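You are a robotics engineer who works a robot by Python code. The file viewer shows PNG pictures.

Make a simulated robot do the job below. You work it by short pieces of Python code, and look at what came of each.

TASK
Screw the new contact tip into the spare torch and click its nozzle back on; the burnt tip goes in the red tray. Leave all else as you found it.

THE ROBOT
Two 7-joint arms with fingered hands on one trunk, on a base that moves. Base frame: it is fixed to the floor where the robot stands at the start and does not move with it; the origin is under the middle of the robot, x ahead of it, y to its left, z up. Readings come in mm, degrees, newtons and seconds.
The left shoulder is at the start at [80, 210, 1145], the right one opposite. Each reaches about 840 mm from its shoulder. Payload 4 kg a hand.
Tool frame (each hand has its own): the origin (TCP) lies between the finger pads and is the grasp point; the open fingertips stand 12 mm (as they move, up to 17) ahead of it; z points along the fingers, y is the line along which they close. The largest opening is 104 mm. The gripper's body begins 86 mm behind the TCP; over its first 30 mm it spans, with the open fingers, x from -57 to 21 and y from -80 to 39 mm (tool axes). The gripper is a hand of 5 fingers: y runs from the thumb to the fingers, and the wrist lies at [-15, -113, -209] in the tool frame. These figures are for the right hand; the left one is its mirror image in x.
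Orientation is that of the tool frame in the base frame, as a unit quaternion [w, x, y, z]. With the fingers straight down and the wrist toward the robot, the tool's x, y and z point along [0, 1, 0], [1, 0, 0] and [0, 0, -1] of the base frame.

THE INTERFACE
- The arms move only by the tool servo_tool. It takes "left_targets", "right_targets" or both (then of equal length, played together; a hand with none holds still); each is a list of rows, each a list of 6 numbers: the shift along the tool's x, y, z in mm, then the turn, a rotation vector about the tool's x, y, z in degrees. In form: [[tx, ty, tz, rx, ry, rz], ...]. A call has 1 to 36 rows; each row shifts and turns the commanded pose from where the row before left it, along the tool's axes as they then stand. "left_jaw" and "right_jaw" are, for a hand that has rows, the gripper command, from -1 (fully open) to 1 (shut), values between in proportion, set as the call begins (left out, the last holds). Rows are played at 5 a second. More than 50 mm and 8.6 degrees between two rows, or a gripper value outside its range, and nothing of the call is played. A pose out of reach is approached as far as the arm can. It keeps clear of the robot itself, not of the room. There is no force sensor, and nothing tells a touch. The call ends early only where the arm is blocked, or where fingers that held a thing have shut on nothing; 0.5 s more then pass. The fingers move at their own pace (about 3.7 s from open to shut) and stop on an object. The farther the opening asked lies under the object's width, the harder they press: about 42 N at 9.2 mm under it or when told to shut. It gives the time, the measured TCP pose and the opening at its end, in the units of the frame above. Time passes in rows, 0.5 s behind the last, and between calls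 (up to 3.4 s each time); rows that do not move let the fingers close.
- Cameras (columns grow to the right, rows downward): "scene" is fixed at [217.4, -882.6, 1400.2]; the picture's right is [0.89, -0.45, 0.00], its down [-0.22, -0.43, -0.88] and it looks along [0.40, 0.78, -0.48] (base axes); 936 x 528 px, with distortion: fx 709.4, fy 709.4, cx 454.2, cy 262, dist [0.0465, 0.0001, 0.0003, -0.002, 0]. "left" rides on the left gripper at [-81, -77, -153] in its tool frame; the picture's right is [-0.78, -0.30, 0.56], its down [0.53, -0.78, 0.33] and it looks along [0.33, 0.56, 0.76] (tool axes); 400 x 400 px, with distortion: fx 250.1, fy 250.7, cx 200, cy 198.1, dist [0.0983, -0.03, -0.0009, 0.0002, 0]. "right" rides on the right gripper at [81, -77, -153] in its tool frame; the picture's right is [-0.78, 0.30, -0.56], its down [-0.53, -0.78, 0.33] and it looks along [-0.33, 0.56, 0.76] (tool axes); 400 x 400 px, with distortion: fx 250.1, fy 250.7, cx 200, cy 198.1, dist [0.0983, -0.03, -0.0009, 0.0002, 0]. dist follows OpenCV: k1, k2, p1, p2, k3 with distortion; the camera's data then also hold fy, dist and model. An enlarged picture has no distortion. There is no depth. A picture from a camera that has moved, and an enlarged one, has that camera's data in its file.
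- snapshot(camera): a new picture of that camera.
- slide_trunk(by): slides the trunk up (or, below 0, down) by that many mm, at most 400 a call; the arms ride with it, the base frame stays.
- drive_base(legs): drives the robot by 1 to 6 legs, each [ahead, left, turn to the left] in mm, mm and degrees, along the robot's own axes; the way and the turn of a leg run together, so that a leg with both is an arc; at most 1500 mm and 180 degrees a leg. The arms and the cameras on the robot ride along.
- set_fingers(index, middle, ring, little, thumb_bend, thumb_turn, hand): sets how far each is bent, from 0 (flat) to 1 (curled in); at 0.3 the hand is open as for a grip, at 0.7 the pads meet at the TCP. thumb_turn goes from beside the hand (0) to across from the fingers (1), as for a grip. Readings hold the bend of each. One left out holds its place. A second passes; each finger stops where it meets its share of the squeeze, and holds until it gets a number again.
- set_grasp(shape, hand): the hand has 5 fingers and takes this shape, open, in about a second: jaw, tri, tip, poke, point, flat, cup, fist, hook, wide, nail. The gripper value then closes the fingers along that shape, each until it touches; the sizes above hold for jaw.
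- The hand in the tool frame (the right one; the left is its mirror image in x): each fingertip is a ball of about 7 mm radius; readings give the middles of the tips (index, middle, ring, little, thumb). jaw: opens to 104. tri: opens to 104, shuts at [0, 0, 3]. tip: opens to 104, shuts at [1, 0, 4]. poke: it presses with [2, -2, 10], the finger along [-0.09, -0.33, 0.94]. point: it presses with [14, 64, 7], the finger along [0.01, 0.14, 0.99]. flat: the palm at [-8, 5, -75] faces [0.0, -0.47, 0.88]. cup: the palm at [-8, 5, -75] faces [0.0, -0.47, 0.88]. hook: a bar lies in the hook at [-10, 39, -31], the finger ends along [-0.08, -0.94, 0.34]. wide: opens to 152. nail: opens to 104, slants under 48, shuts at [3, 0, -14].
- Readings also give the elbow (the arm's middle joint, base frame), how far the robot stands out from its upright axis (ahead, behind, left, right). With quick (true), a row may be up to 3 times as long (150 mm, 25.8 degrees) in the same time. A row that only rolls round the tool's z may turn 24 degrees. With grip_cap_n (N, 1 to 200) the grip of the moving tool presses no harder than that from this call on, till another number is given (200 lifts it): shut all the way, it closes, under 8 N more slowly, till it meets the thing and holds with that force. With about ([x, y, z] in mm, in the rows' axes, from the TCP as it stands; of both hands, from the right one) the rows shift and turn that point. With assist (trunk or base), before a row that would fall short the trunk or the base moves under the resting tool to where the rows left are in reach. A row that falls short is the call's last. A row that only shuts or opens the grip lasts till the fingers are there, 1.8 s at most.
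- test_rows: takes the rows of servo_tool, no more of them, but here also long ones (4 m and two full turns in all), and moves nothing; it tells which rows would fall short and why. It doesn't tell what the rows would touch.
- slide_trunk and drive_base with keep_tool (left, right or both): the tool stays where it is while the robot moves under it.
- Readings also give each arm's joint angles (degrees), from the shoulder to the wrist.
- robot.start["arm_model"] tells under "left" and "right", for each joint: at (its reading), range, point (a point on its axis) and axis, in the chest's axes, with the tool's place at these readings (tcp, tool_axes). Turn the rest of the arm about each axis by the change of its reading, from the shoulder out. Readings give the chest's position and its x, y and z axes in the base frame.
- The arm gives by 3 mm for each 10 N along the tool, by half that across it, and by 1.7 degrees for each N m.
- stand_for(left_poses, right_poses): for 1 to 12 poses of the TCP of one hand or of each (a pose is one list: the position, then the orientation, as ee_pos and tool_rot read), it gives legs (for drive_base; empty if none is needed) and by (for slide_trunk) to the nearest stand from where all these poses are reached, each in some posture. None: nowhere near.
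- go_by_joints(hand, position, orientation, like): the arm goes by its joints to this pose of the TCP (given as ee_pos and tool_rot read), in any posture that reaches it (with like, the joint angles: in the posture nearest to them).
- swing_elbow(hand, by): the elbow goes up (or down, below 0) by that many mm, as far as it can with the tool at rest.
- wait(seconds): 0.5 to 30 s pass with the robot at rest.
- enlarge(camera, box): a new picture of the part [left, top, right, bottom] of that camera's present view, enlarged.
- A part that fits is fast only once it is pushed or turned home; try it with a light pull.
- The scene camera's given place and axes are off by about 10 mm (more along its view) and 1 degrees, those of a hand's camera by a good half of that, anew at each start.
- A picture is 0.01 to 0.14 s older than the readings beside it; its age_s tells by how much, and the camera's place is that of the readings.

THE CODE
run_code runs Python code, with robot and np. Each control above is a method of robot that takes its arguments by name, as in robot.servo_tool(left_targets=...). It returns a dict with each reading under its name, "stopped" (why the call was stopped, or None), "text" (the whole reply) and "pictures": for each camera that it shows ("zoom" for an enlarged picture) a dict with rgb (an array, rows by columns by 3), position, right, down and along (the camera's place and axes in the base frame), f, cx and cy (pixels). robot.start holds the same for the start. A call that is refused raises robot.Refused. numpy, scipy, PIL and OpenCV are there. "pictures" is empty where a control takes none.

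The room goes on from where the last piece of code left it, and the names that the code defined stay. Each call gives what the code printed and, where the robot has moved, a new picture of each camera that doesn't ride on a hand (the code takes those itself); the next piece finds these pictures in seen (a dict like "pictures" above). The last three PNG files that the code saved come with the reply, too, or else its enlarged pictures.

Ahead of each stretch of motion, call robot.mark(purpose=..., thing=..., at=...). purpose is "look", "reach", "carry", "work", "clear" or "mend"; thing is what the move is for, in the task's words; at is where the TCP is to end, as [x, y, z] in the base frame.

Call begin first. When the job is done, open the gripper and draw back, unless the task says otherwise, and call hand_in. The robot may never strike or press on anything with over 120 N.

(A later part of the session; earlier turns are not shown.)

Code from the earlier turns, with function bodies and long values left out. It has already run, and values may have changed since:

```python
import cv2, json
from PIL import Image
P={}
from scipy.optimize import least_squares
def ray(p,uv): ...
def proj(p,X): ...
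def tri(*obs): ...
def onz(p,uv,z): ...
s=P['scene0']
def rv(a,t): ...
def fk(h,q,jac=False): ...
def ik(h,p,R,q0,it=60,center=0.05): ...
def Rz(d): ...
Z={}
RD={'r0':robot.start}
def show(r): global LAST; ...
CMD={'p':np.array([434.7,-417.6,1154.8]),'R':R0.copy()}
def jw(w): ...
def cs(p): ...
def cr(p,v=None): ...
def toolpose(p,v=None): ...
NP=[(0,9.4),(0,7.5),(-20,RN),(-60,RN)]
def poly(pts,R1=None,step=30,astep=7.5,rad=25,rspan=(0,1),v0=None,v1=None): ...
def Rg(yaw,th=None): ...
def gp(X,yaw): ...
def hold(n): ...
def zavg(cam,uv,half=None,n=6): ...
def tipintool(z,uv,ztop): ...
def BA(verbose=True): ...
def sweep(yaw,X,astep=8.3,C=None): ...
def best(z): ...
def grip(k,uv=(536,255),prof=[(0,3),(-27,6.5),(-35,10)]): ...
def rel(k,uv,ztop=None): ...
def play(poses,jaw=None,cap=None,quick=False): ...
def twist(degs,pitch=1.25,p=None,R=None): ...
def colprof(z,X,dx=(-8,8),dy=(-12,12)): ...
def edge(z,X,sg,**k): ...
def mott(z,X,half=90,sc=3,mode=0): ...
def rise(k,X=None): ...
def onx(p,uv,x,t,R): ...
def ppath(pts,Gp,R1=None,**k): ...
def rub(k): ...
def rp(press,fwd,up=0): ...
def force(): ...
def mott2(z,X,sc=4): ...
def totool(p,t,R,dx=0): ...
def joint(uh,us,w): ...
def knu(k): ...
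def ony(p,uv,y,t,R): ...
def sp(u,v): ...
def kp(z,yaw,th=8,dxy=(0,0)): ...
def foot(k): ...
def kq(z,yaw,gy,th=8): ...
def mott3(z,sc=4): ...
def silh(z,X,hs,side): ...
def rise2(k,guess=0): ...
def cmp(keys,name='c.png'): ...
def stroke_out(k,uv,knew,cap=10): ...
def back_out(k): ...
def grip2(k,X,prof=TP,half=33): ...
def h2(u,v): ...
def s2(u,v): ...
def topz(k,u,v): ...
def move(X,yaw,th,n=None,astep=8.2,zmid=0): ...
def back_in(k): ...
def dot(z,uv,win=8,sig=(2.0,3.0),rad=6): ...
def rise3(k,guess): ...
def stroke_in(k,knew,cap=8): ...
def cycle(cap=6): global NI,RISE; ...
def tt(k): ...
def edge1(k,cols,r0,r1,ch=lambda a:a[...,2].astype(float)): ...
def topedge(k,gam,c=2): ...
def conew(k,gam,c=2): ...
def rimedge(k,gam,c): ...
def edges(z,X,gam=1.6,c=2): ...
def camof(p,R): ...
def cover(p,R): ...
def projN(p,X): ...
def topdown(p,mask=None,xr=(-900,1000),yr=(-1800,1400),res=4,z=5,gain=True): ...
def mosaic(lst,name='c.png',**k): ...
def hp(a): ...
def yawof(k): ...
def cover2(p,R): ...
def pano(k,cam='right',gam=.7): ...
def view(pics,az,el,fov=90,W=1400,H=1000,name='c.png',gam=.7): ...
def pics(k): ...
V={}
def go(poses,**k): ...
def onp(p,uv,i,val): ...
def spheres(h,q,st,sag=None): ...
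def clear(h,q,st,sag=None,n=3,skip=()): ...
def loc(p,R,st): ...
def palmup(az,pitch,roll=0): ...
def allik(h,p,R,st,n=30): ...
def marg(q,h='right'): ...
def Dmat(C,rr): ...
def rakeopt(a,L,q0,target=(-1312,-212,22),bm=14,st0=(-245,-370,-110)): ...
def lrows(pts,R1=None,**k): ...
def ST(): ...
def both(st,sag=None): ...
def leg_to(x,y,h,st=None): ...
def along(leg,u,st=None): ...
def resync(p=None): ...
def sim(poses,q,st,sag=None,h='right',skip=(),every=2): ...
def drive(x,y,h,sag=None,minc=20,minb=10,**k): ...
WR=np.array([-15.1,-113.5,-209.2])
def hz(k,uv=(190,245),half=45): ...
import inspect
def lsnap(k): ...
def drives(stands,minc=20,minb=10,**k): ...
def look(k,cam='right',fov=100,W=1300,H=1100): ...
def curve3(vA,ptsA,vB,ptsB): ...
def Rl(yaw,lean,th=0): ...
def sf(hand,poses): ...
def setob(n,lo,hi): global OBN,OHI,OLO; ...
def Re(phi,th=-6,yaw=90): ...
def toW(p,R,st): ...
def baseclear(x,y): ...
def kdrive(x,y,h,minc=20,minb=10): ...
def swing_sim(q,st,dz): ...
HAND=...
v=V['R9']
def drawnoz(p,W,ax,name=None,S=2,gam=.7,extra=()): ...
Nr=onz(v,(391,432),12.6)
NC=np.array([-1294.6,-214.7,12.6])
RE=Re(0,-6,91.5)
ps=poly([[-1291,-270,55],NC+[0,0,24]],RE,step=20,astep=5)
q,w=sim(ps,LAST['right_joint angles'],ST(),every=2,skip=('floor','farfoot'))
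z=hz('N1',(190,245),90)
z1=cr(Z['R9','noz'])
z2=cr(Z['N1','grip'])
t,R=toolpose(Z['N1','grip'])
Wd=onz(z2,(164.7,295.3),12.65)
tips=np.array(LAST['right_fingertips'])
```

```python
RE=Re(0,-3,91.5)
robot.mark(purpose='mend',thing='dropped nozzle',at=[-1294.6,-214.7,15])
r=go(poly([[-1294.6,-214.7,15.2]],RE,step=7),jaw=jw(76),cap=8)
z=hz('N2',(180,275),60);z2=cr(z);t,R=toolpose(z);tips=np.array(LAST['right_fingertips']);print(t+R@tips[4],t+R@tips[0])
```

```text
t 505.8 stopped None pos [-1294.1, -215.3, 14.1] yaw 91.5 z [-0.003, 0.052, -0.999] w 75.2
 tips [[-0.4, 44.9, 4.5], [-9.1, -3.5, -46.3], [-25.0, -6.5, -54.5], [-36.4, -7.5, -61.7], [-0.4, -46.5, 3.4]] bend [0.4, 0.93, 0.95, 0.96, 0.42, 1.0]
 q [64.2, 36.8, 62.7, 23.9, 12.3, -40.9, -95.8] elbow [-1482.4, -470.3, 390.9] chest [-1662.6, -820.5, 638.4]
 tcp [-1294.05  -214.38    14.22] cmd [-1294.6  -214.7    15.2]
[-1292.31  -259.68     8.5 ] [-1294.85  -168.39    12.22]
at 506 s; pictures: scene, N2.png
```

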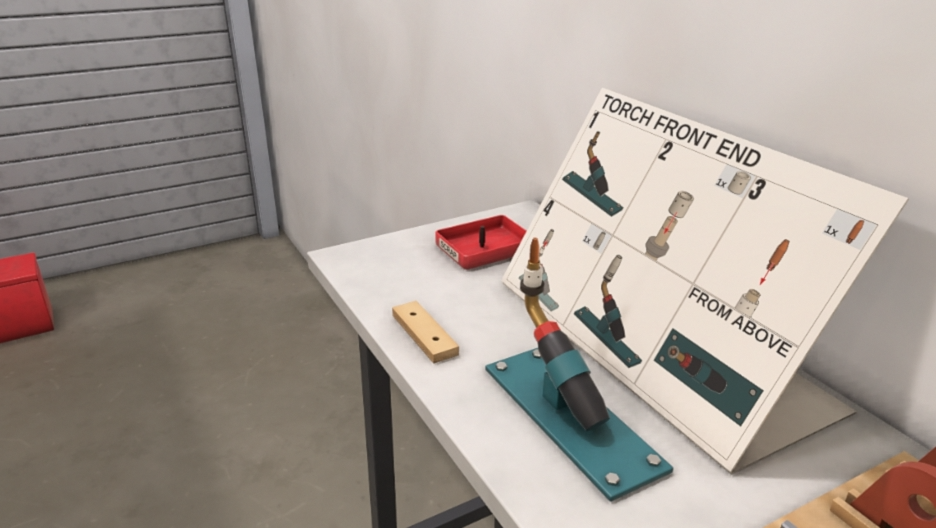

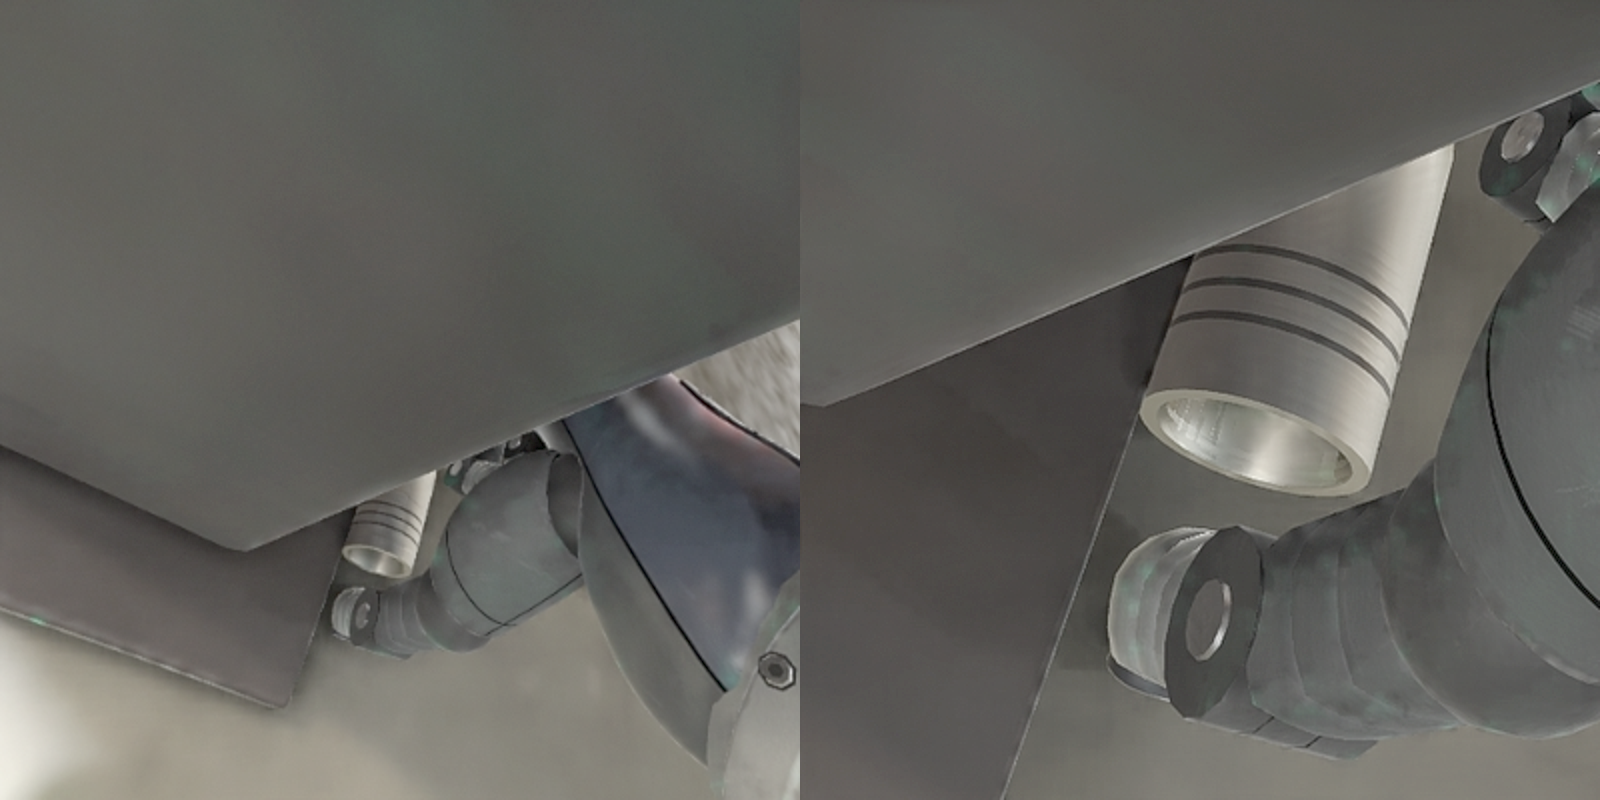

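```python
from scipy.ndimage import map_coordinates,gaussian_filter
from scipy.optimize import minimize
def intool(z):
    "the corrected camera expressed in the tool frame"
    t,R=toolpose(z);p=dict(cr(z));p['position']=R.T@(np.array(p['position'])-t)
    for k in('right','down','along'):p[k]=R.T@np.array(p[k])
    return p
pt=intool(Z['N2','grip']);t,R=toolpose(Z['N2','grip']);ax=R.T@[-.027,1,0]
E=[((x-800)/2-.25,y/2-.25) for x,y in [(1141,412),(1200,388),(1372,470),(1325,497),(1260,398),(1330,428),(1180,456),(1250,486)]]
for rad in (12.65,13):
    def f(X):
        out=[]
        for uv in E:
            o,d=ray(pt,uv);s_=(X-o)@ax/(d@ax);out.append(np.linalg.norm(o+s_*d-X)-rad)
        return out
    o=least_squares(f,[0,-30,0]);print(rad,o.x,np.round(o.fun,2),t+R@o.x)
print(tri((z1,(107.8,323.2)),(cr(Z['N1','grip']),(164.7,295.3)),(z2,(228,221))))
```

```text
12.65 [  6.85 -32.35 -12.49] [-0.61 -0.17 -0.37 -0.4   0.43  0.24  0.34  0.44] [-1299.9   -246.6     25.12]
13 [  4.63 -31.02  -8.32] [-0.63 -0.18 -0.38 -0.41  0.44  0.24  0.35  0.45] [-1297.73  -244.99    21.03]
(array([-1290.63,  -240.32,     8.35]), [1.61, 1.61, 0.67])
at 506 s; pictures: none, as the robot has not moved
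```

```python
robot.mark(purpose='mend',thing='dropped nozzle',at=[-1294.6,-214.7,15])
r=play(hold(8),jaw=1,cap=7)
z=hz('N3',(180,275),60)
```

```text
t 508.7 stopped None pos [-1294.3, -215.5, 14.2] yaw 91.5 z [-0.005, 0.052, -0.999] w 47.1
 tips [[0.1, 30.0, 3.8], [-8.6, -1.5, -59.8], [-25.1, -6.2, -65.1], [-36.3, -5.8, -70.0], [0.3, -30.1, 3.1]] bend [0.52, 1.0, 1.0, 1.0, 0.52, 1.0]
 q [64.1, 36.8, 62.7, 24.1, 12.3, -40.9, -95.8] elbow [-1479.0, -472.5, 393.6] chest [-1662.6, -820.5, 638.4]
 tcp [-1294.26  -214.53    14.31] cmd [-1294.6  -214.7    15.2]
at 509 s; pictures: scene, N3.png
```

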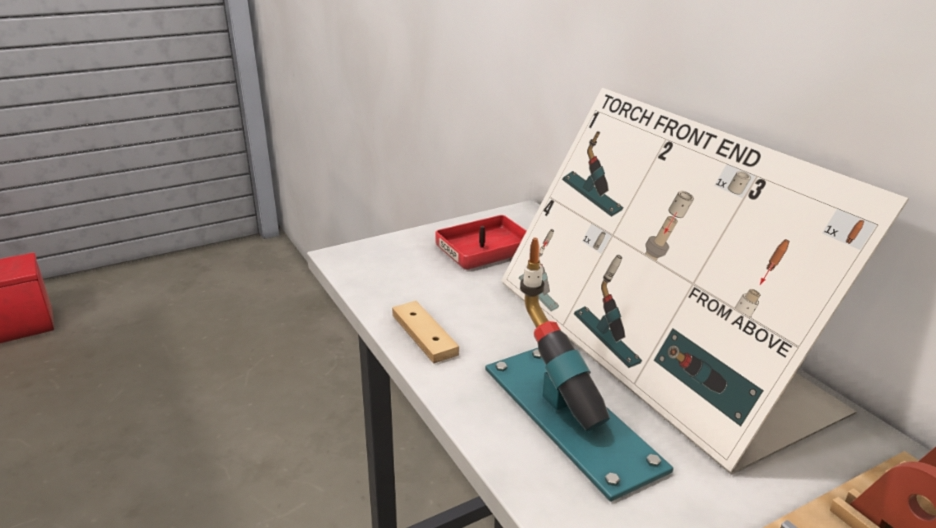

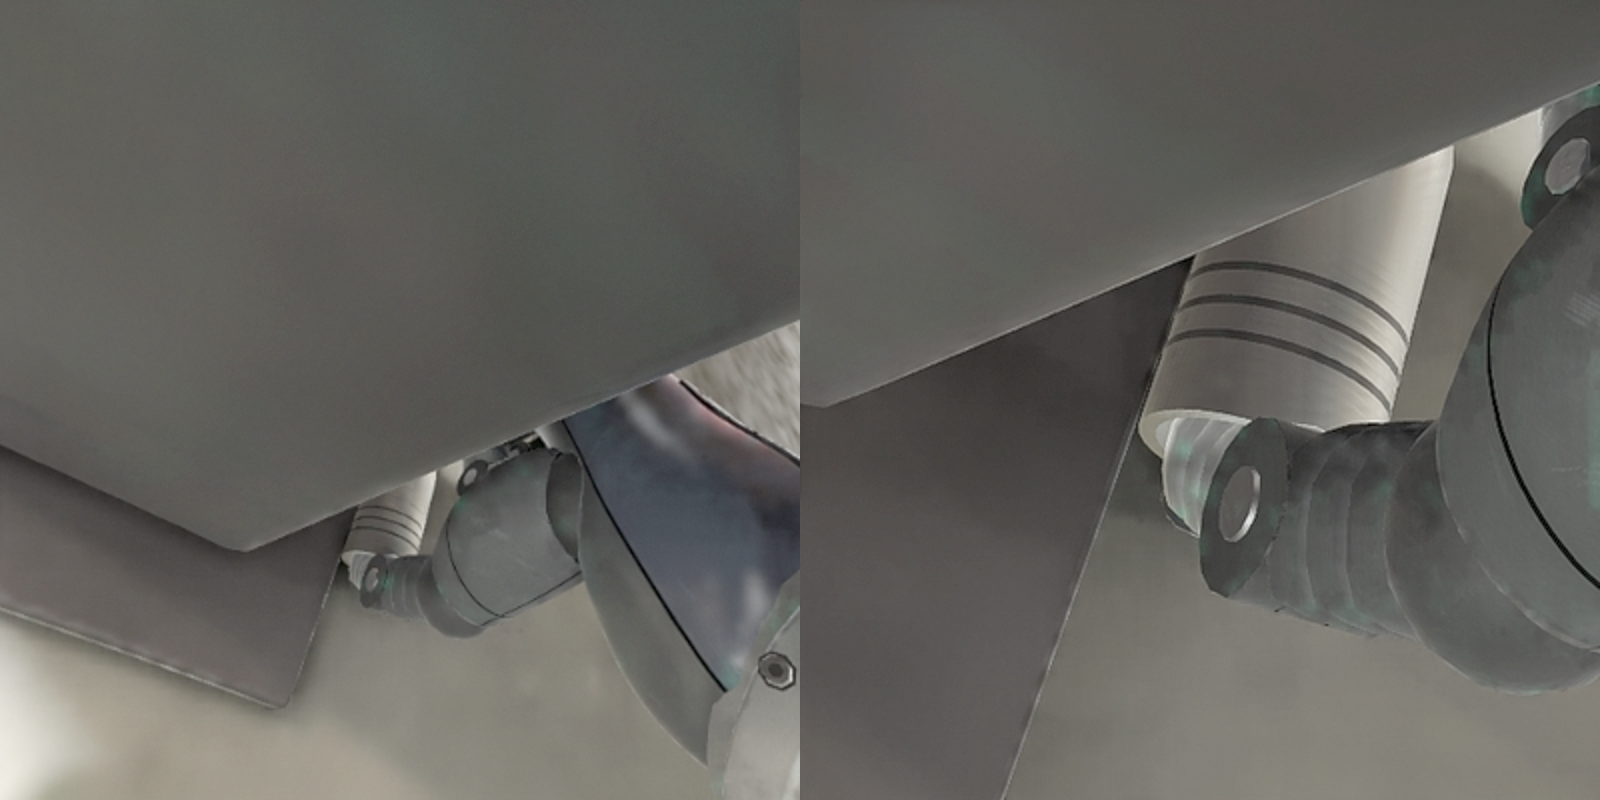

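```python
ps=poly([[-1293,-217,28],[-1289,-280,38],[-1286,-362,50]],Rg(90,20),step=16,astep=4,rad=10,rspan=(0.1,1),v0=4)
q,w=sim(ps,LAST['right_joint angles'],ST(),every=3,skip=('floor','farfoot'))
robot.mark(purpose='mend',thing='dropped nozzle',at=[-1286,-362,50])
if w>5: r=go(ps)
z=hz('N4',(190,240),65)
```

```text
[-1294.  -216.    22.] [ 62.  36.  63.  27.  12. -42. -94.] 0 [(18, 'farleg', 18), (46, 'rail2', 11), (56, 'welder', 3)]
[-1291.  -254.    34.] [ 56.  32.  62.  40.   8. -50. -85.] 0 [(21, 'farleg', 18), (53, 'rail2', 11), (59, 'welder', 1)]
[-1288.  -298.    41.] [ 52.  28.  62.  49.   2. -57. -77.] 0 [(24, 'farleg', 18), (59, 'welder', 1), (68, 'frame', 7)]
[-1287.  -342.    47.] [ 50.  25.  61.  56.  -3. -63. -72.] 0 [(30, 'farleg', 18), (57, 'frame', 7), (59, 'welder', 1)]
[-1286.  -362.    50.] [ 50.  24.  61.  58.  -5. -65. -70.] 0 [(40, 'farleg', 18), (52, 'frame', 7), (59, 'welder', 1)]
t 511.6 stopped None pos [-1286.3, -362.2, 49.7] yaw 90.1 z [-0.002, -0.341, -0.94] w 47.1
 tips [[0.4, 29.7, 3.6], [-8.6, -1.5, -59.8], [-25.1, -4.9, -65.0], [-37.2, -5.1, -71.0], [0.3, -30.1, 3.1]] bend [0.52, 1.0, 1.0, 1.0, 0.52, 1.0]
 q [49.4, 24.3, 62.0, 58.5, -5.3, -65.6, -71.1] elbow [-1537.2, -516.4, 360.9] chest [-1662.6, -820.6, 638.2]
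 tcp [-1286.44  -362.42    49.44] cmd [-1286.  -362.    50.]
at 512 s; pictures: scene, N4.png
```

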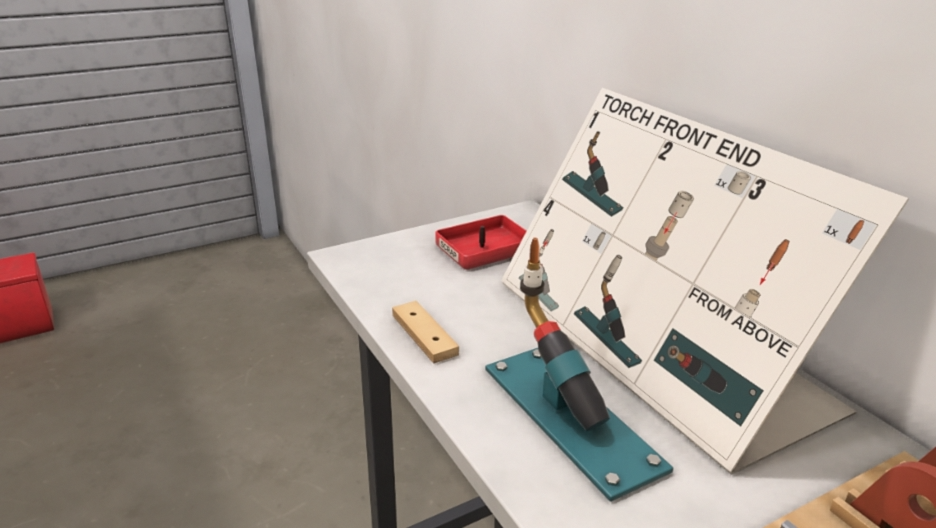

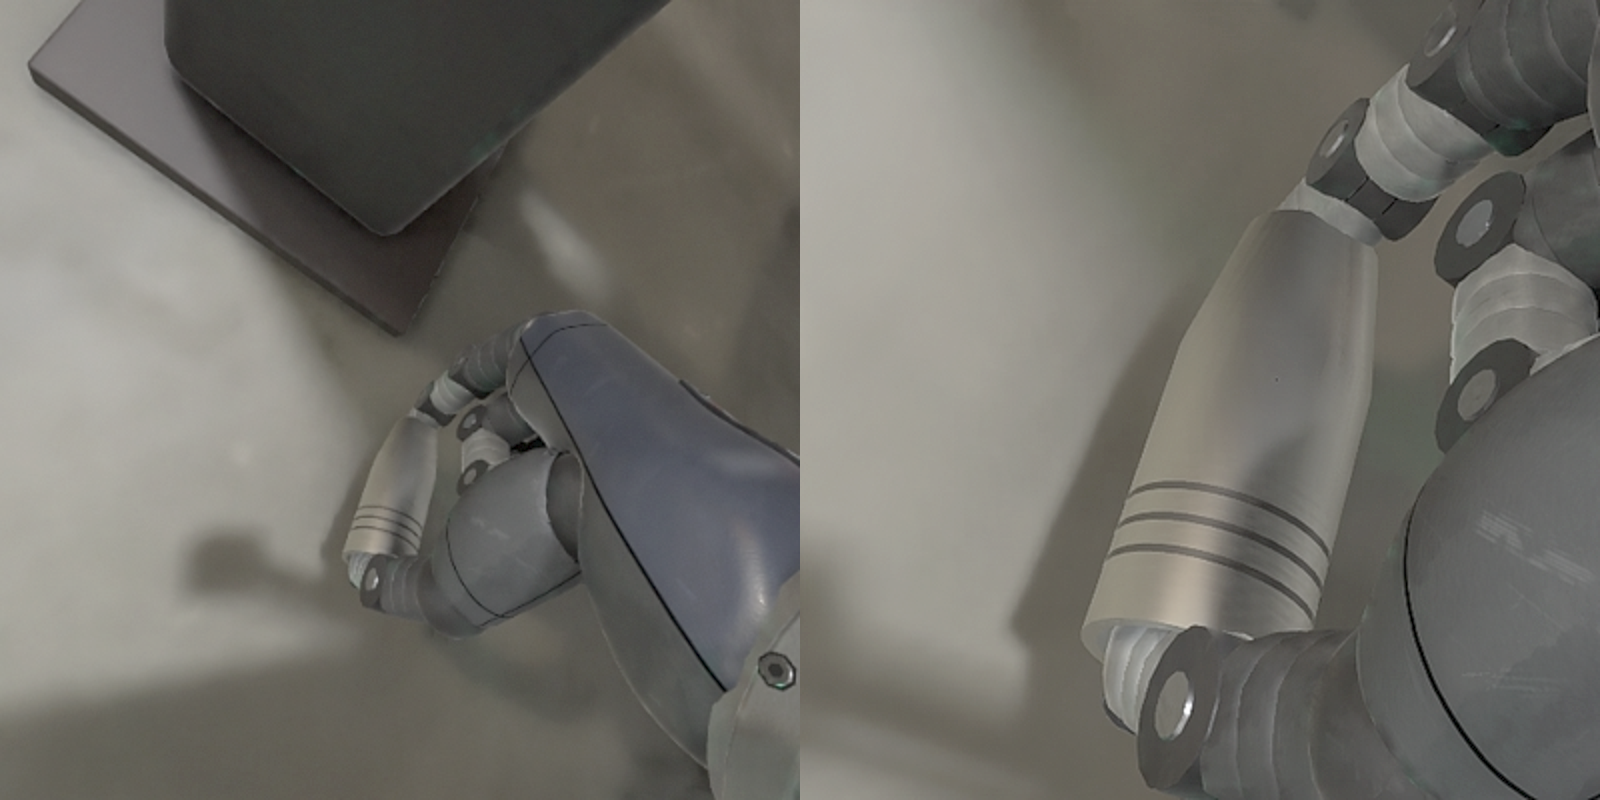

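```python
robot.mark(purpose='carry',thing='nozzle',at=[-1670,-1160,470])
ps=ppath([[-1330,-398,300],[-1440,-400,308]],WR,Rg(90,23),step=25);q,w=sim(ps,LAST['right_joint angles'],ST(),every=3,skip=('floor','farfoot'))
ok=False
if w>20:
    r=go(ps);ok=not r['stopped'] and r['right_width']>44
if ok:
    st=ST();c=[both((st[0],st[1],st[2],st[3]+d)) for d in (0,100,200,300,400)];print(c);ok=min(a[0][0][0] for a in c)>20
if ok:
    r=robot.slide_trunk(by=400);show(r);resync();ok=not r['stopped'] and r['right_width']>44
if ok:
    r=drives([(-1675,-1040,147),(-1690,-1650,150)])
z=hz('N5',(190,240),65)
```

```text
[-1297.  -363.    53.] [ 46.  22.  62.  61.  -5. -66. -68.] 0 [(33, 'farleg', 18), (54, 'frame', 7), (59, 'welder', 1)]
[-1358.  -368.    65.] [ 25.  11.  64.  73.   3. -68. -53.] 0 [(26, 'farleg', 18), (59, 'frame', 8), (59, 'welder', 1)]
[-1428.  -375.    69.] [  5.  -4.  56.  82.  10. -67. -27.] 0 [(31, 'farleg', 18), (59, 'welder', 1), (70, 'frame', 8)]
[-1455.  -377.    71.] [  3.  -8.  50.  84.  11. -66. -18.] 0 [(33, 'farleg', 17), (59, 'welder', 1), (79, 'frame', 8)]
t 513.7 stopped None pos [-1456.6, -377.9, 67.5] yaw 90.1 z [0.004, -0.392, -0.92] w 47.1
 tips [[0.4, 29.7, 3.6], [-8.6, -1.5, -59.8], [-25.1, -4.9, -65.0], [-37.2, -5.1, -71.0], [0.3, -30.1, 3.1]] bend [0.52, 1.0, 1.0, 1.0, 0.52, 1.0]
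 q [2.4, -8.5, 50.2, 84.5, 10.9, -65.6, -18.0] elbow [-1522.6, -689.5, 341.9] chest [-1662.8, -820.9, 637.9]
[([(34, 'farleg', 17), (39, 'floor', 30)], [(263, 'plat0', 1)], 37), ([(34, 'farleg', 17), (49, 'welder', 7)], [(353, 'welder', 5)], 37), ([(34, 'farleg', 17), (37, 'welder', 7)], [(353, 'welder', 5)], 37), ([(34, 'farleg', 17), (37, 'welder', 7)], [(353, 'welder', 5)], 37), ([(34, 'farleg', 17), (37, 'welder', 7)], [(353, 'welder', 5)], 37)]
t 519.1 stopped None pos [-1456.4, -377.3, 468.1] yaw 90.2 z [0.003, -0.39, -0.921] w 46.8
 tips [[0.4, 29.7, 3.6], [-8.6, -1.5, -59.8], [-25.1, -4.9, -65.0], [-37.2, -5.1, -71.0], [0.3, -30.1, 3.1]] bend [0.52, 1.0, 1.0, 1.0, 0.52, 1.0]
 q [1.8, -8.5, 50.7, 84.2, 11.1, -65.4, -18.1] elbow [-1525.0, -687.2, 743.7] chest [-1664.0, -819.9, 1038.4]
leg [-143.  169.   20.] worst ([(33, 'farleg', 17), (38, 'welder', 7)], [(354, 'top', 5)], 39) base 36
leg [-306.  528.    3.] worst ([(115, 'welder', 5), (162, 'frame', 5)], [(434, 'welder', 3)], 58) base 58
t 523.9 stopped None pos [-1671.7, -1159.4, 467.8] yaw 113.1 z [0.156, -0.362, -0.919] w 47.1
 tips [[0.4, 29.7, 3.6], [-8.6, -1.5, -59.8], [-25.1, -4.9, -65.0], [-37.2, -5.1, -71.0], [0.3, -30.1, 3.1]] bend [0.52, 1.0, 1.0, 1.0, 0.52, 1.0]
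 q [1.9, -8.5, 50.8, 84.4, 11.0, -65.6, -18.2] elbow [-1611.7, -1470.6, 743.5] chest [-1689.5, -1647.9, 1039.2]
 stand [-1689.5 -1647.9   149.9  1039.2] [-1692.7, -1654.7, 150.1]
 tcp [-1670.81 -1158.56   467.55] cmd [-1670.81 -1158.56   467.55]
at 524 s; pictures: scene, N5.png
```

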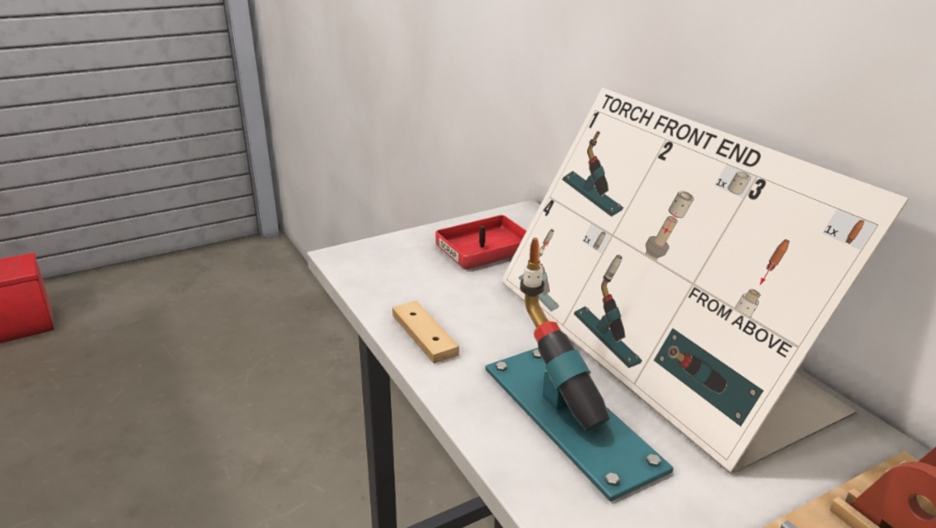

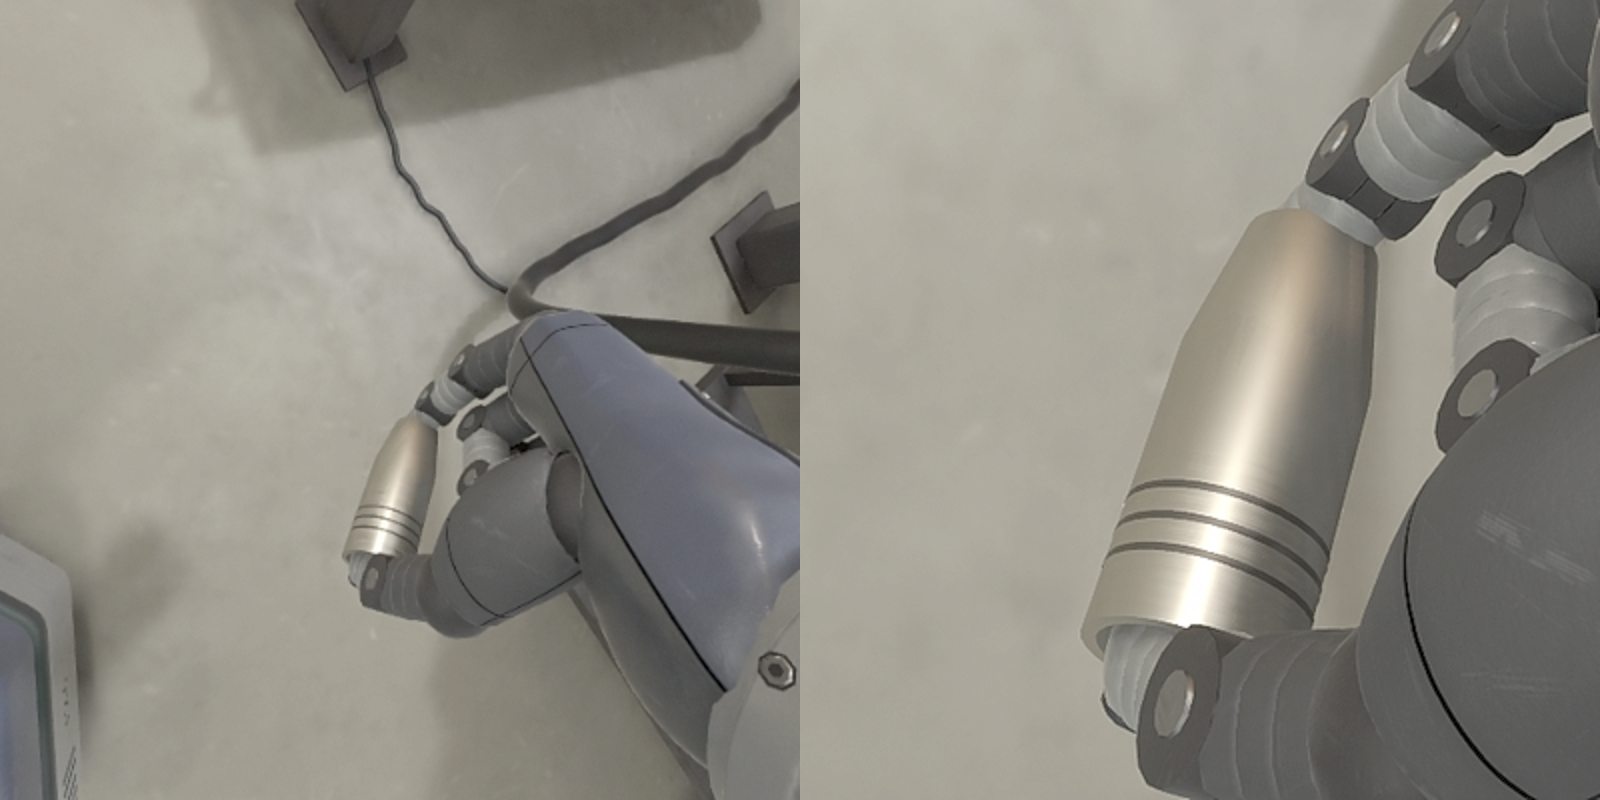

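```python
p=cr(P['N5']);print('hose foot',onz(p,(260,146),16),'cable',onz(p,(213,103),6))
setob('bench',[445,-1330,840],[870,82,881.5]);setob('torch',[572,-347,881],[603,-317,1061]);setob('thandle',[560,-520,881],[615,-340,985]);setob('card',[690,-560,881],[870,-133,1180]);setob('bthings',[470,-1330,881],[870,-580,1150])
def Rh(psi,lam=0): return Rz(psi)@rv([1,0,0],np.radians(90+lam))@Rg(0,0)
print(np.round(Rh(-85),2))
def qsim(ps,q,st,skip=('floor',)):
    m=999;w=(999,);E=0;dq=0
    for p,R in ps:
        q2,e,_=ik('right',*loc(p,R,st),q,it=14,center=.02);dq=max(dq,np.abs(q2-q).max());q=q2;m=min(m,marg(q));E=max(E,e);w=min(w,clear('right',q,st,skip=skip)[0])
    CMD['p'],CMD['R']=ps[-1];print('   ',len(ps),np.round(q),'marg',m,'err',round(E),'dq',round(dq),w,'elbow',np.round(spheres('right',q,st)[0][5]));return q
c=dict(CMD)
for st in [(0,0,0,1275),(0,-100,0,1275),(0,-60,0,1200)]:
  for yA in (45,20):
    print(st,yA);q=np.array(LAST['right_joint angles']);CMD['p'],CMD['R']=toW(*fk('right',q)[:2],st)
    q=qsim(poly([[330,-380+st[1],900],[440,-290,990],[590,-200,950],[590,-200,897]],Rg(yA,-2),step=40,rad=60),q,st,('floor','bench'))
    q=qsim(poly([[588,-202,935],[585,-205,898]],Rg(yA-90,0)),q,st,('floor','bench'))
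    q=qsim(poly([[570,-215,1000],[570,-270,1105],[587,-332,1105]],Rh(-80),rspan=(.1,.9)),q,st,('floor','bench'))
CMD.update(c)
```

```text
hose foot [-1605.77  -722.19    16.  ] cable [-1783.94  -787.56     6.  ]
[[ 0.    0.09  1.  ]
 [ 0.   -1.    0.09]
 [ 1.    0.   -0.  ]]
(0, 0, 0, 1275) 45
    18 [ -6.  38.  31.  67.  17. -84. -66.] marg 4 err 0 dq 8 (17, 'torch', 10) elbow [ 247. -180. 1029.]
    13 [-32.  35.  36.  74. -45. -75.  42.] marg 32 err 0 dq 9 (27, 'torch', 11) elbow [ 207. -113. 1022.]
    18 [-42.  10.  57. 103. -37. -20. 117.] marg 34 err 0 dq 13 (12, 'torch', 19) elbow [  96. -170.  978.]
(0, 0, 0, 1275) 20
    18 [-13.  31.  30.  78.   8. -73. -38.] marg 10 err 0 dq 7 (20, 'torch', 16) elbow [ 210. -167. 1009.]
    13 [-31.  43.  35.  61. -58. -85.  69.] marg 29 err 0 dq 9 (33, 'card', 28) elbow [ 238.  -98. 1046.]
    17 [-39.   9.  53. 103. -38. -21. 119.] marg 27 err 0 dq 11 (8, 'torch', 29) elbow [  95. -175.  977.]
(0, -100, 0, 1275) 45
    20 [-17.  36.  25.  69.  16. -77. -52.] marg 7 err 0 dq 8 (17, 'torch', 10) elbow [ 229. -255. 1021.]
    13 [-39.  39.  29.  66. -49. -80.  57.] marg 34 err 0 dq 9 (27, 'torch', 11) elbow [ 208. -190. 1032.]
    18 [-49.   8.  42. 103. -69. -37. 148.] marg 20 err 0 dq 13 (12, 'torch', 19) elbow [  84. -281.  976.]
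(0, -100, 0, 1275) 20
    20 [-23.  30.  23.  77.   2. -68. -21.] marg 12 err 0 dq 8 (20, 'torch', 16) elbow [ 197. -250. 1006.]
    13 [-37.  49.  29.  50. -58. -91.  83.] marg 24 err 0 dq 9 (33, 'card', 28) elbow [ 243. -173. 1064.]
    17 [-46.   7.  39. 103. -69. -37. 149.] marg 20 err 0 dq 12 (8, 'torch', 29) elbow [  84. -284.  976.]
(0, -60, 0, 1200) 45
    21 [ 27.  45. -40.  76.  48. -77. -30.] marg 0 err 0 dq 52 (17, 'torch', 10) elbow [ 252. -372.  979.]
    13 [   5.   45.  -38.   76.   -9. -102.   69.] marg 13 err 0 dq 9 (27, 'torch', 11) elbow [ 278. -300.  979.]
    18 [ 21.  14. -26. 111. -45. -48. 131.] marg 9 err 0 dq 9 (12, 'torch', 19) elbow [ 127. -296.  906.]
(0, -60, 0, 1200) 20
    21 [ 24.  39. -39.  85.  27. -76.  -0.] marg 0 err 0 dq 53 (20, 'torch', 16) elbow [ 236. -353.  960.]
    13 [  -5.   51.  -29.   62.  -16. -111.   88.] marg 3 err 0 dq 8 (33, 'card', 28) elbow [ 299. -259.  998.]
    17 [ 16.  14. -21. 111. -45. -47. 130.] marg 0 err 0 dq 10 (8, 'torch', 29) elbow [ 127. -290.  905.]
at 524 s; pictures: none, as the robot has not moved
```

```python
robot.mark(purpose='carry',thing='nozzle',at=[110,-435,704])
r=robot.slide_trunk(by=236);show(r);resync()
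r=drives([(-1350,-1750,0),(-330,-1620,0),(-140,-1330,0)])
z=hz('N6',(190,240),65);look('L7','left')
```

```text
t 527.4 stopped None pos [-1670.3, -1160.6, 703.3] yaw 113.2 z [0.156, -0.358, -0.921] w 47.1
 tips [[0.4, 29.7, 3.6], [-8.6, -1.5, -59.8], [-25.1, -4.9, -65.0], [-37.2, -5.1, -71.0], [0.3, -30.1, 3.1]] bend [0.52, 1.0, 1.0, 1.0, 0.52, 1.0]
 q [2.6, -8.4, 50.3, 84.3, 11.0, -65.5, -18.5] elbow [-1611.1, -1472.9, 980.9] chest [-1690.9, -1648.1, 1275.5]
leg [ -14. -482. -150.] worst ([(520, 'frame', 25), (560, 'welder', 25)], [(96, 'frame', 29)], 354) base 345
leg [1020.  130.    0.] worst ([(676, 'floor', 30), (802, 'bench', 25)], [(329, 'bthings', 29)], 423) base 408
leg [190. 290.   0.] worst ([(457, 'bench', 25), (474, 'bthings', 25)], [(140, 'bthings', 30)], 285) base 285
t 541.7 stopped None pos [48.4, -1785.1, 704.4] yaw -38.0 z [-0.311, 0.239, -0.92] w 46.9
 tips [[0.4, 29.7, 3.6], [-8.6, -1.5, -59.8], [-25.1, -4.9, -65.0], [-37.2, -5.1, -71.0], [0.3, -30.1, 3.1]] bend [0.52, 1.0, 1.0, 1.0, 0.52, 1.0]
 q [2.6, -8.4, 50.3, 84.3, 11.0, -65.5, -18.4] elbow [-151.2, -1538.2, 978.3] chest [-172.1, -1347.0, 1274.3]
 stand [ -172.1 -1347.     -1.1  1274.3] [-172.6, -1342.7, -1.1]
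 tcp [   48.29 -1784.36   704.02] cmd [   48.29 -1784.36   704.02]
L7 [  180.7 -1218.6  1380.3] [ 0.61  0.22 -0.76]
at 542 s; pictures: scene, N6.png, L7.png
```

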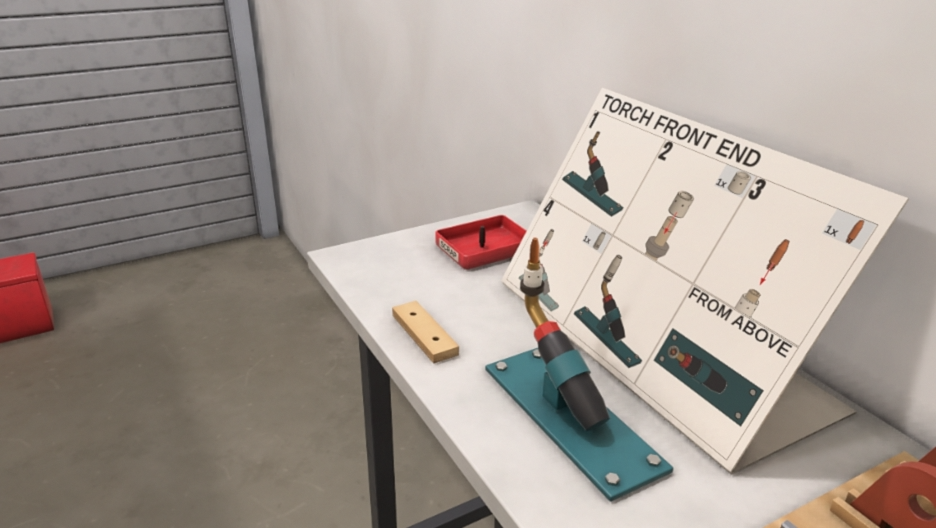

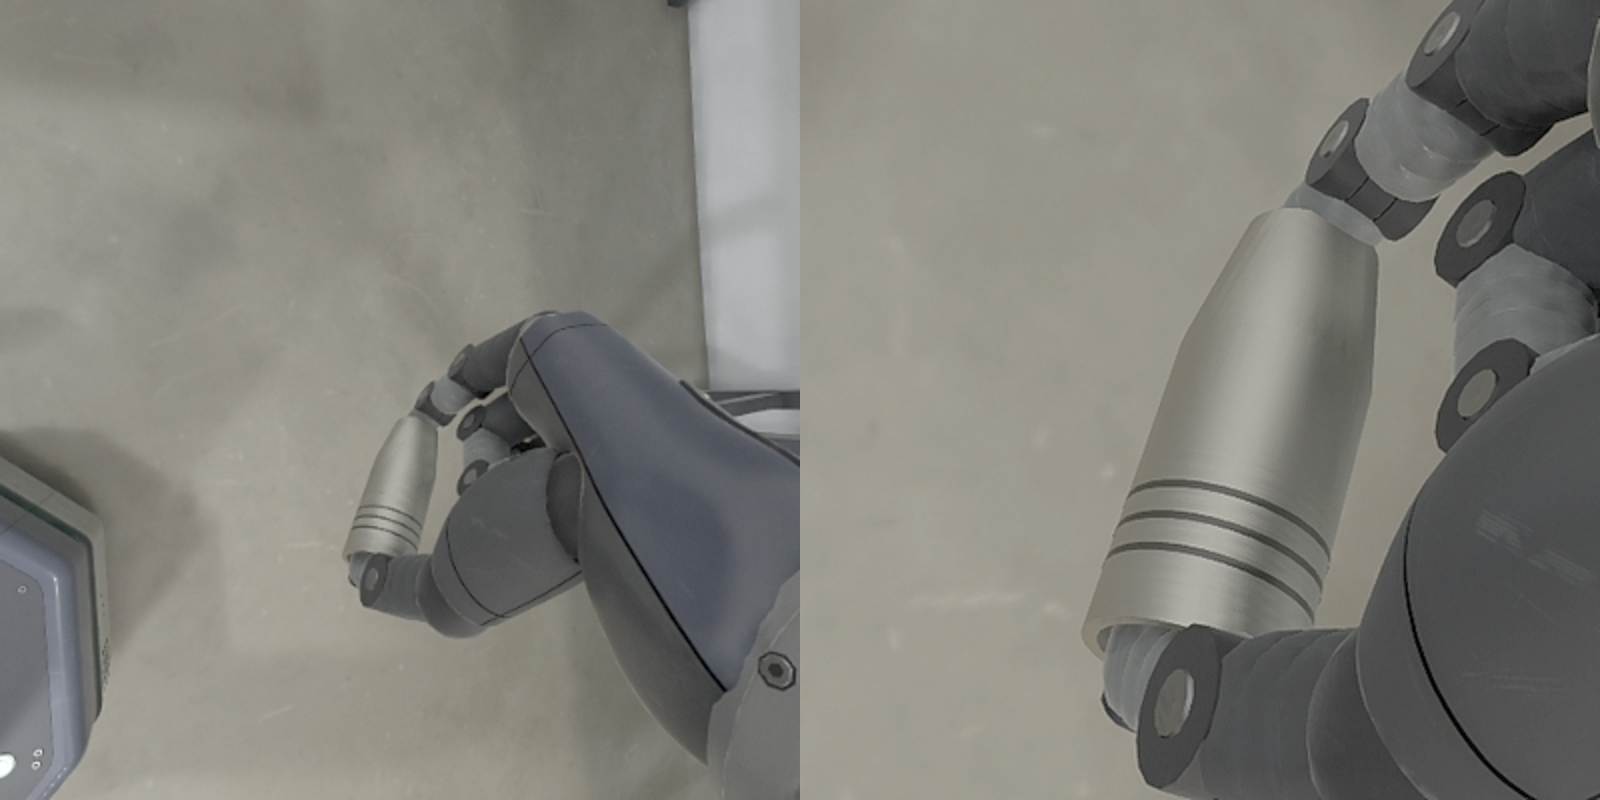

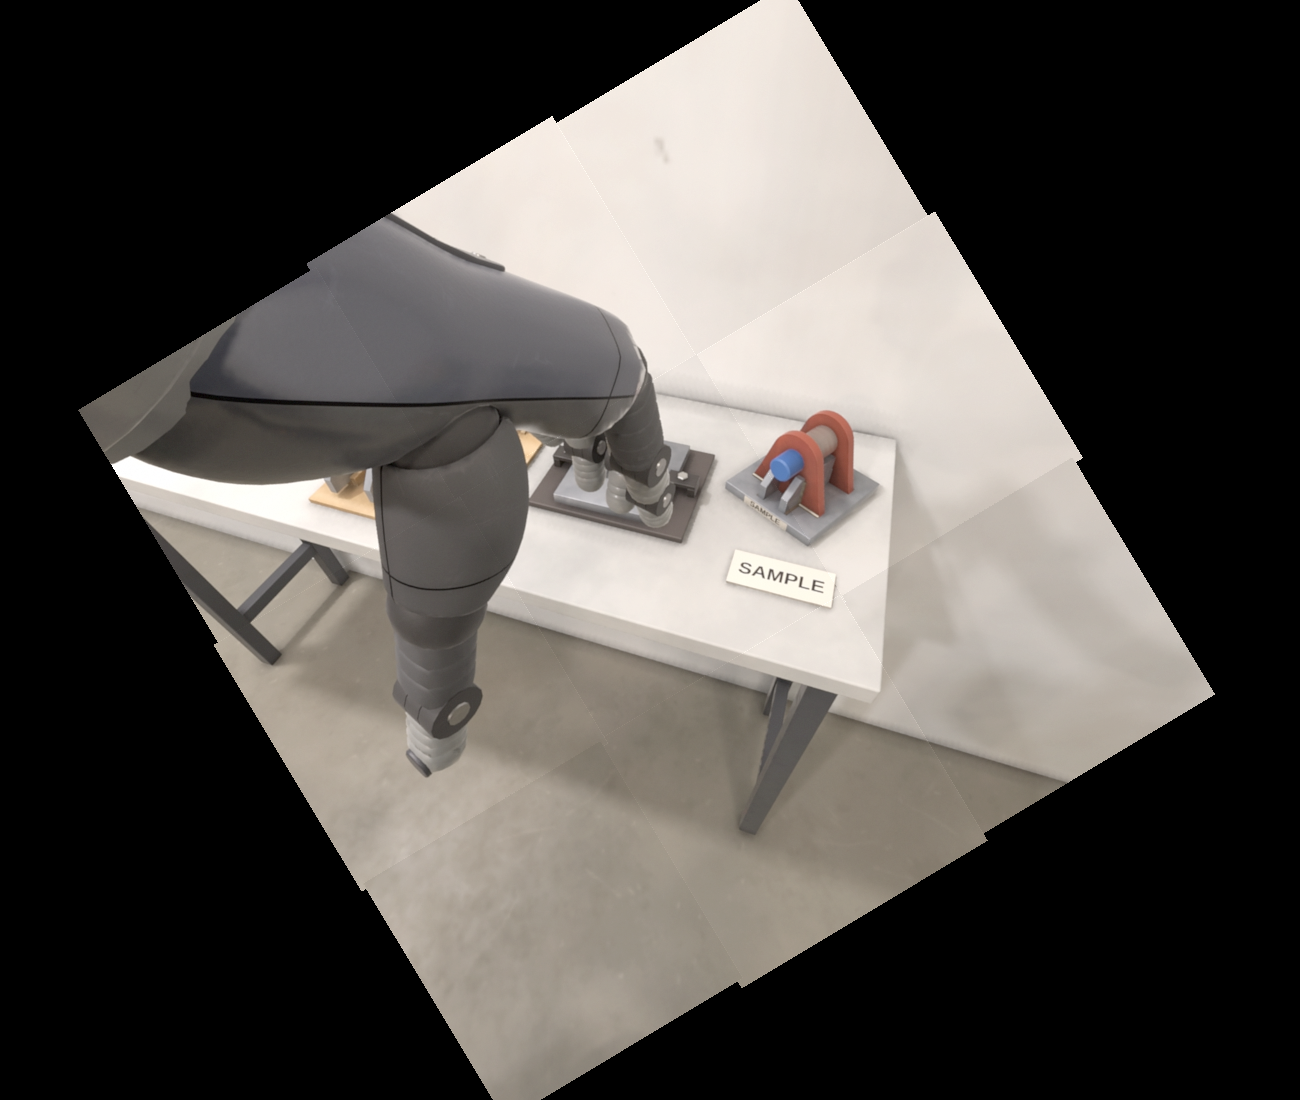

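```python
setob('scam',[197,-902,1380],[237,-862,1420])
robot.mark(purpose='carry',thing='nozzle',at=[229,-435,704])
r=drives([(-175,-1290,32),(-160,-520,32),(0,0,0)])
z=hz('N7',(190,240),65)
```

```text
leg [13. 57. 33.] worst ([(300, 'bench', 25), (319, 'bthings', 25)], [(45, 'scam', 14)], 248) base 233
leg [421. 645.   0.] worst ([(214, 'bench', 25), (236, 'bthings', 25)], [(87, 'scam', 15)], 233) base 79
leg [301. 462. -32.] worst ([(117, 'bench', 15), (160, 'bthings', 15)], [(165, 'top', 1)], 80) base 80
t 550.8 stopped None pos [244.3, -441.4, 704.1] yaw -37.2 z [-0.311, 0.235, -0.921] w 46.9
 tips [[0.4, 29.7, 3.6], [-8.6, -1.5, -59.8], [-25.1, -4.9, -65.0], [-37.2, -5.1, -71.0], [0.3, -30.1, 3.1]] bend [0.52, 1.0, 1.0, 1.0, 0.52, 1.0]
 q [2.6, -8.4, 50.3, 84.3, 11.0, -65.5, -18.4] elbow [41.4, -197.0, 982.4] chest [19.6, -7.7, 1275.8]
 stand [  19.6   -7.7   -0.5 1275.8] [17.8, -6.0, -0.5]
 tcp [ 243.07 -440.72  704.43] cmd [ 243.07 -440.72  704.43]
at 551 s; pictures: scene, N7.png
```

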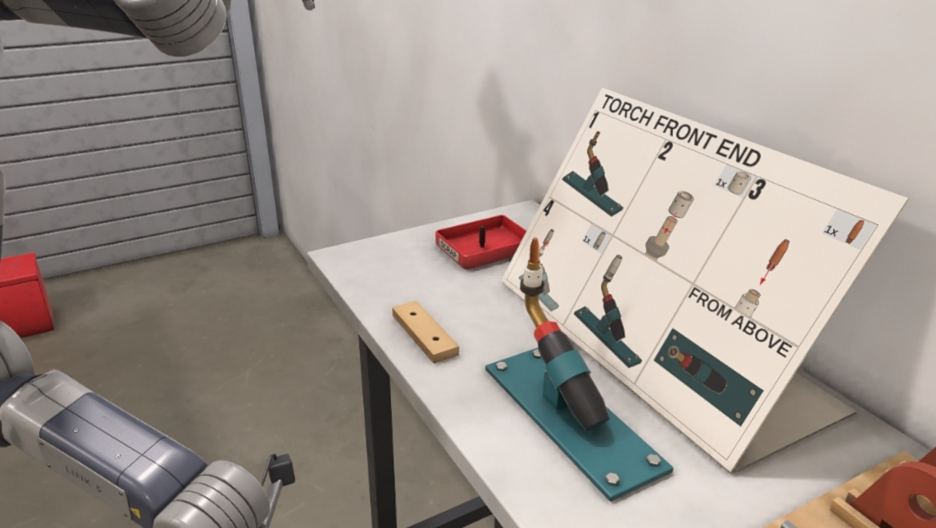

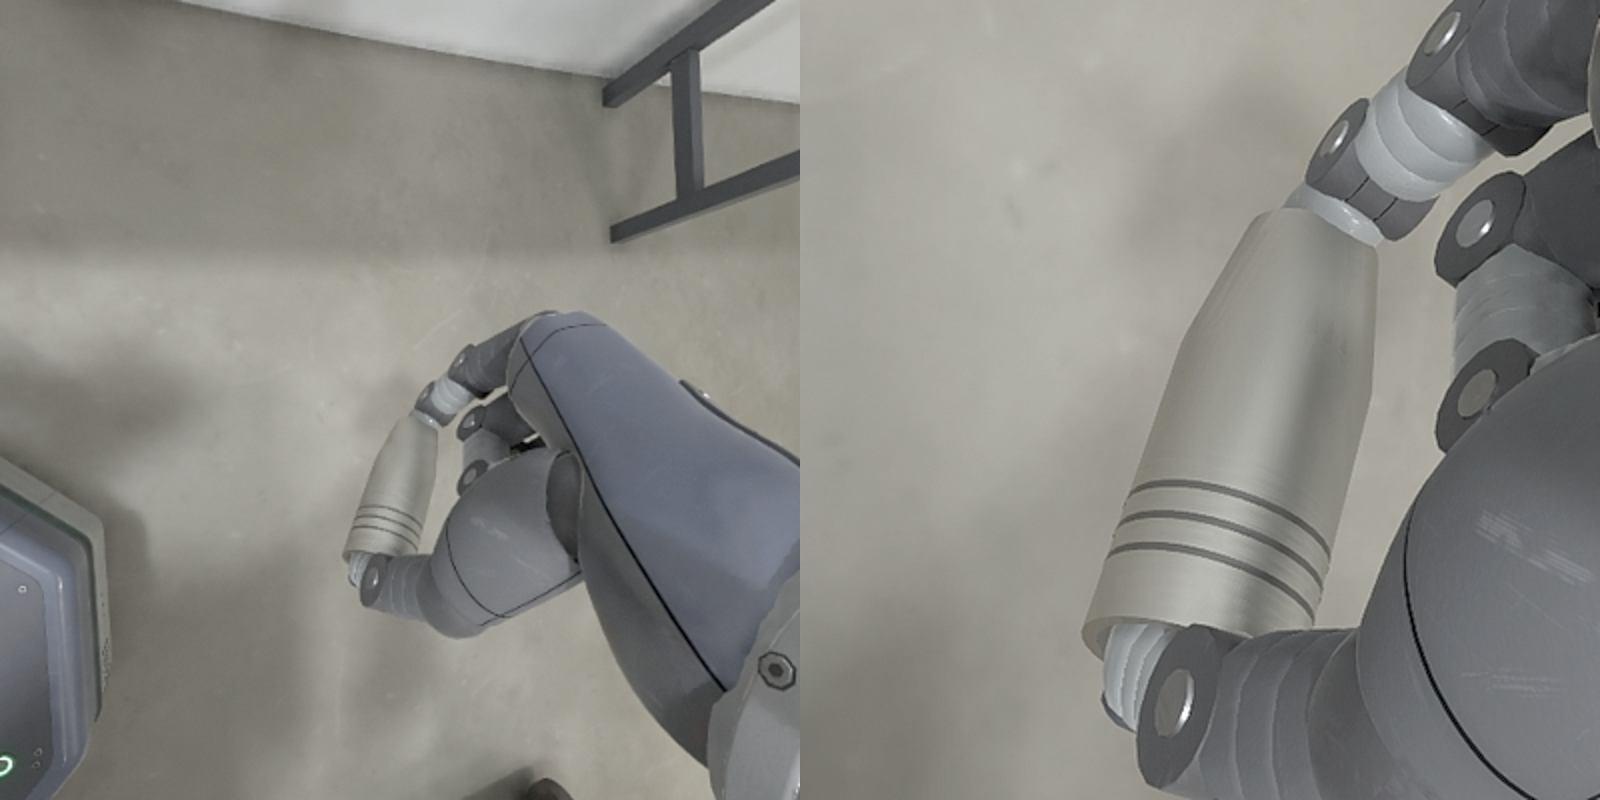

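```python
setob('block',[497,-266,881],[532,-145,897]);setob('tray',[637,-80,881],[761,17,915])
HAND[[27,30],1]=[30,-30]
print(HAND[25:])
YA=35;LAY=np.array([595,-190,895.])
ps=poly([[335,-400,915],[440,-280,975],[560,-205,960],LAY+[0,0,14]],Rg(YA,-2),step=35,rad=60,rspan=(0,.9))
q,w=sim(ps,LAST['right_joint angles'],ST(),every=2)
robot.mark(purpose='mend',thing='nozzle',at=[float(v) for v in LAY])
if w>10: r=go(ps)
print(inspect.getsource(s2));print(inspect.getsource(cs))
def two(k,X,hs=44,hh=65,uv=(190,240)):
    z=zavg('right',uv,hh,2);Z[k,'h']=z;zs=zavg('scene',proj(cs(s),X),hs,3);Z[k,'s']=zs;RD[k]=LAST
    a=(255*(np.array(Image.fromarray(z['rgb']).resize((800,800),Image.BICUBIC))/255.)**.8).astype(np.uint8)
    b=np.array(Image.fromarray(zs['rgb']).crop((268,64,668,464)).resize((800,800),Image.BICUBIC))
    Image.fromarray(np.hstack([a,b])).save(k+'.png');print(' tcp',best(z)[2],'cmd',CMD['p'])
def hp(x,y): return ((x+.5)/2-.5,(y+.5)/2-.5)
def sp(x,y): return ((x-800+.5)/2-.5+268,(y+.5)/2-.5+64)
two('A1',CMD['p'],60)
```

```text
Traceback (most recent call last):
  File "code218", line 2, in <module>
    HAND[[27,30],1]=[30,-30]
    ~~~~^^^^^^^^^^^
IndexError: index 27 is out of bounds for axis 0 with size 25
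at 551 s; pictures: none, as the robot has not moved
```

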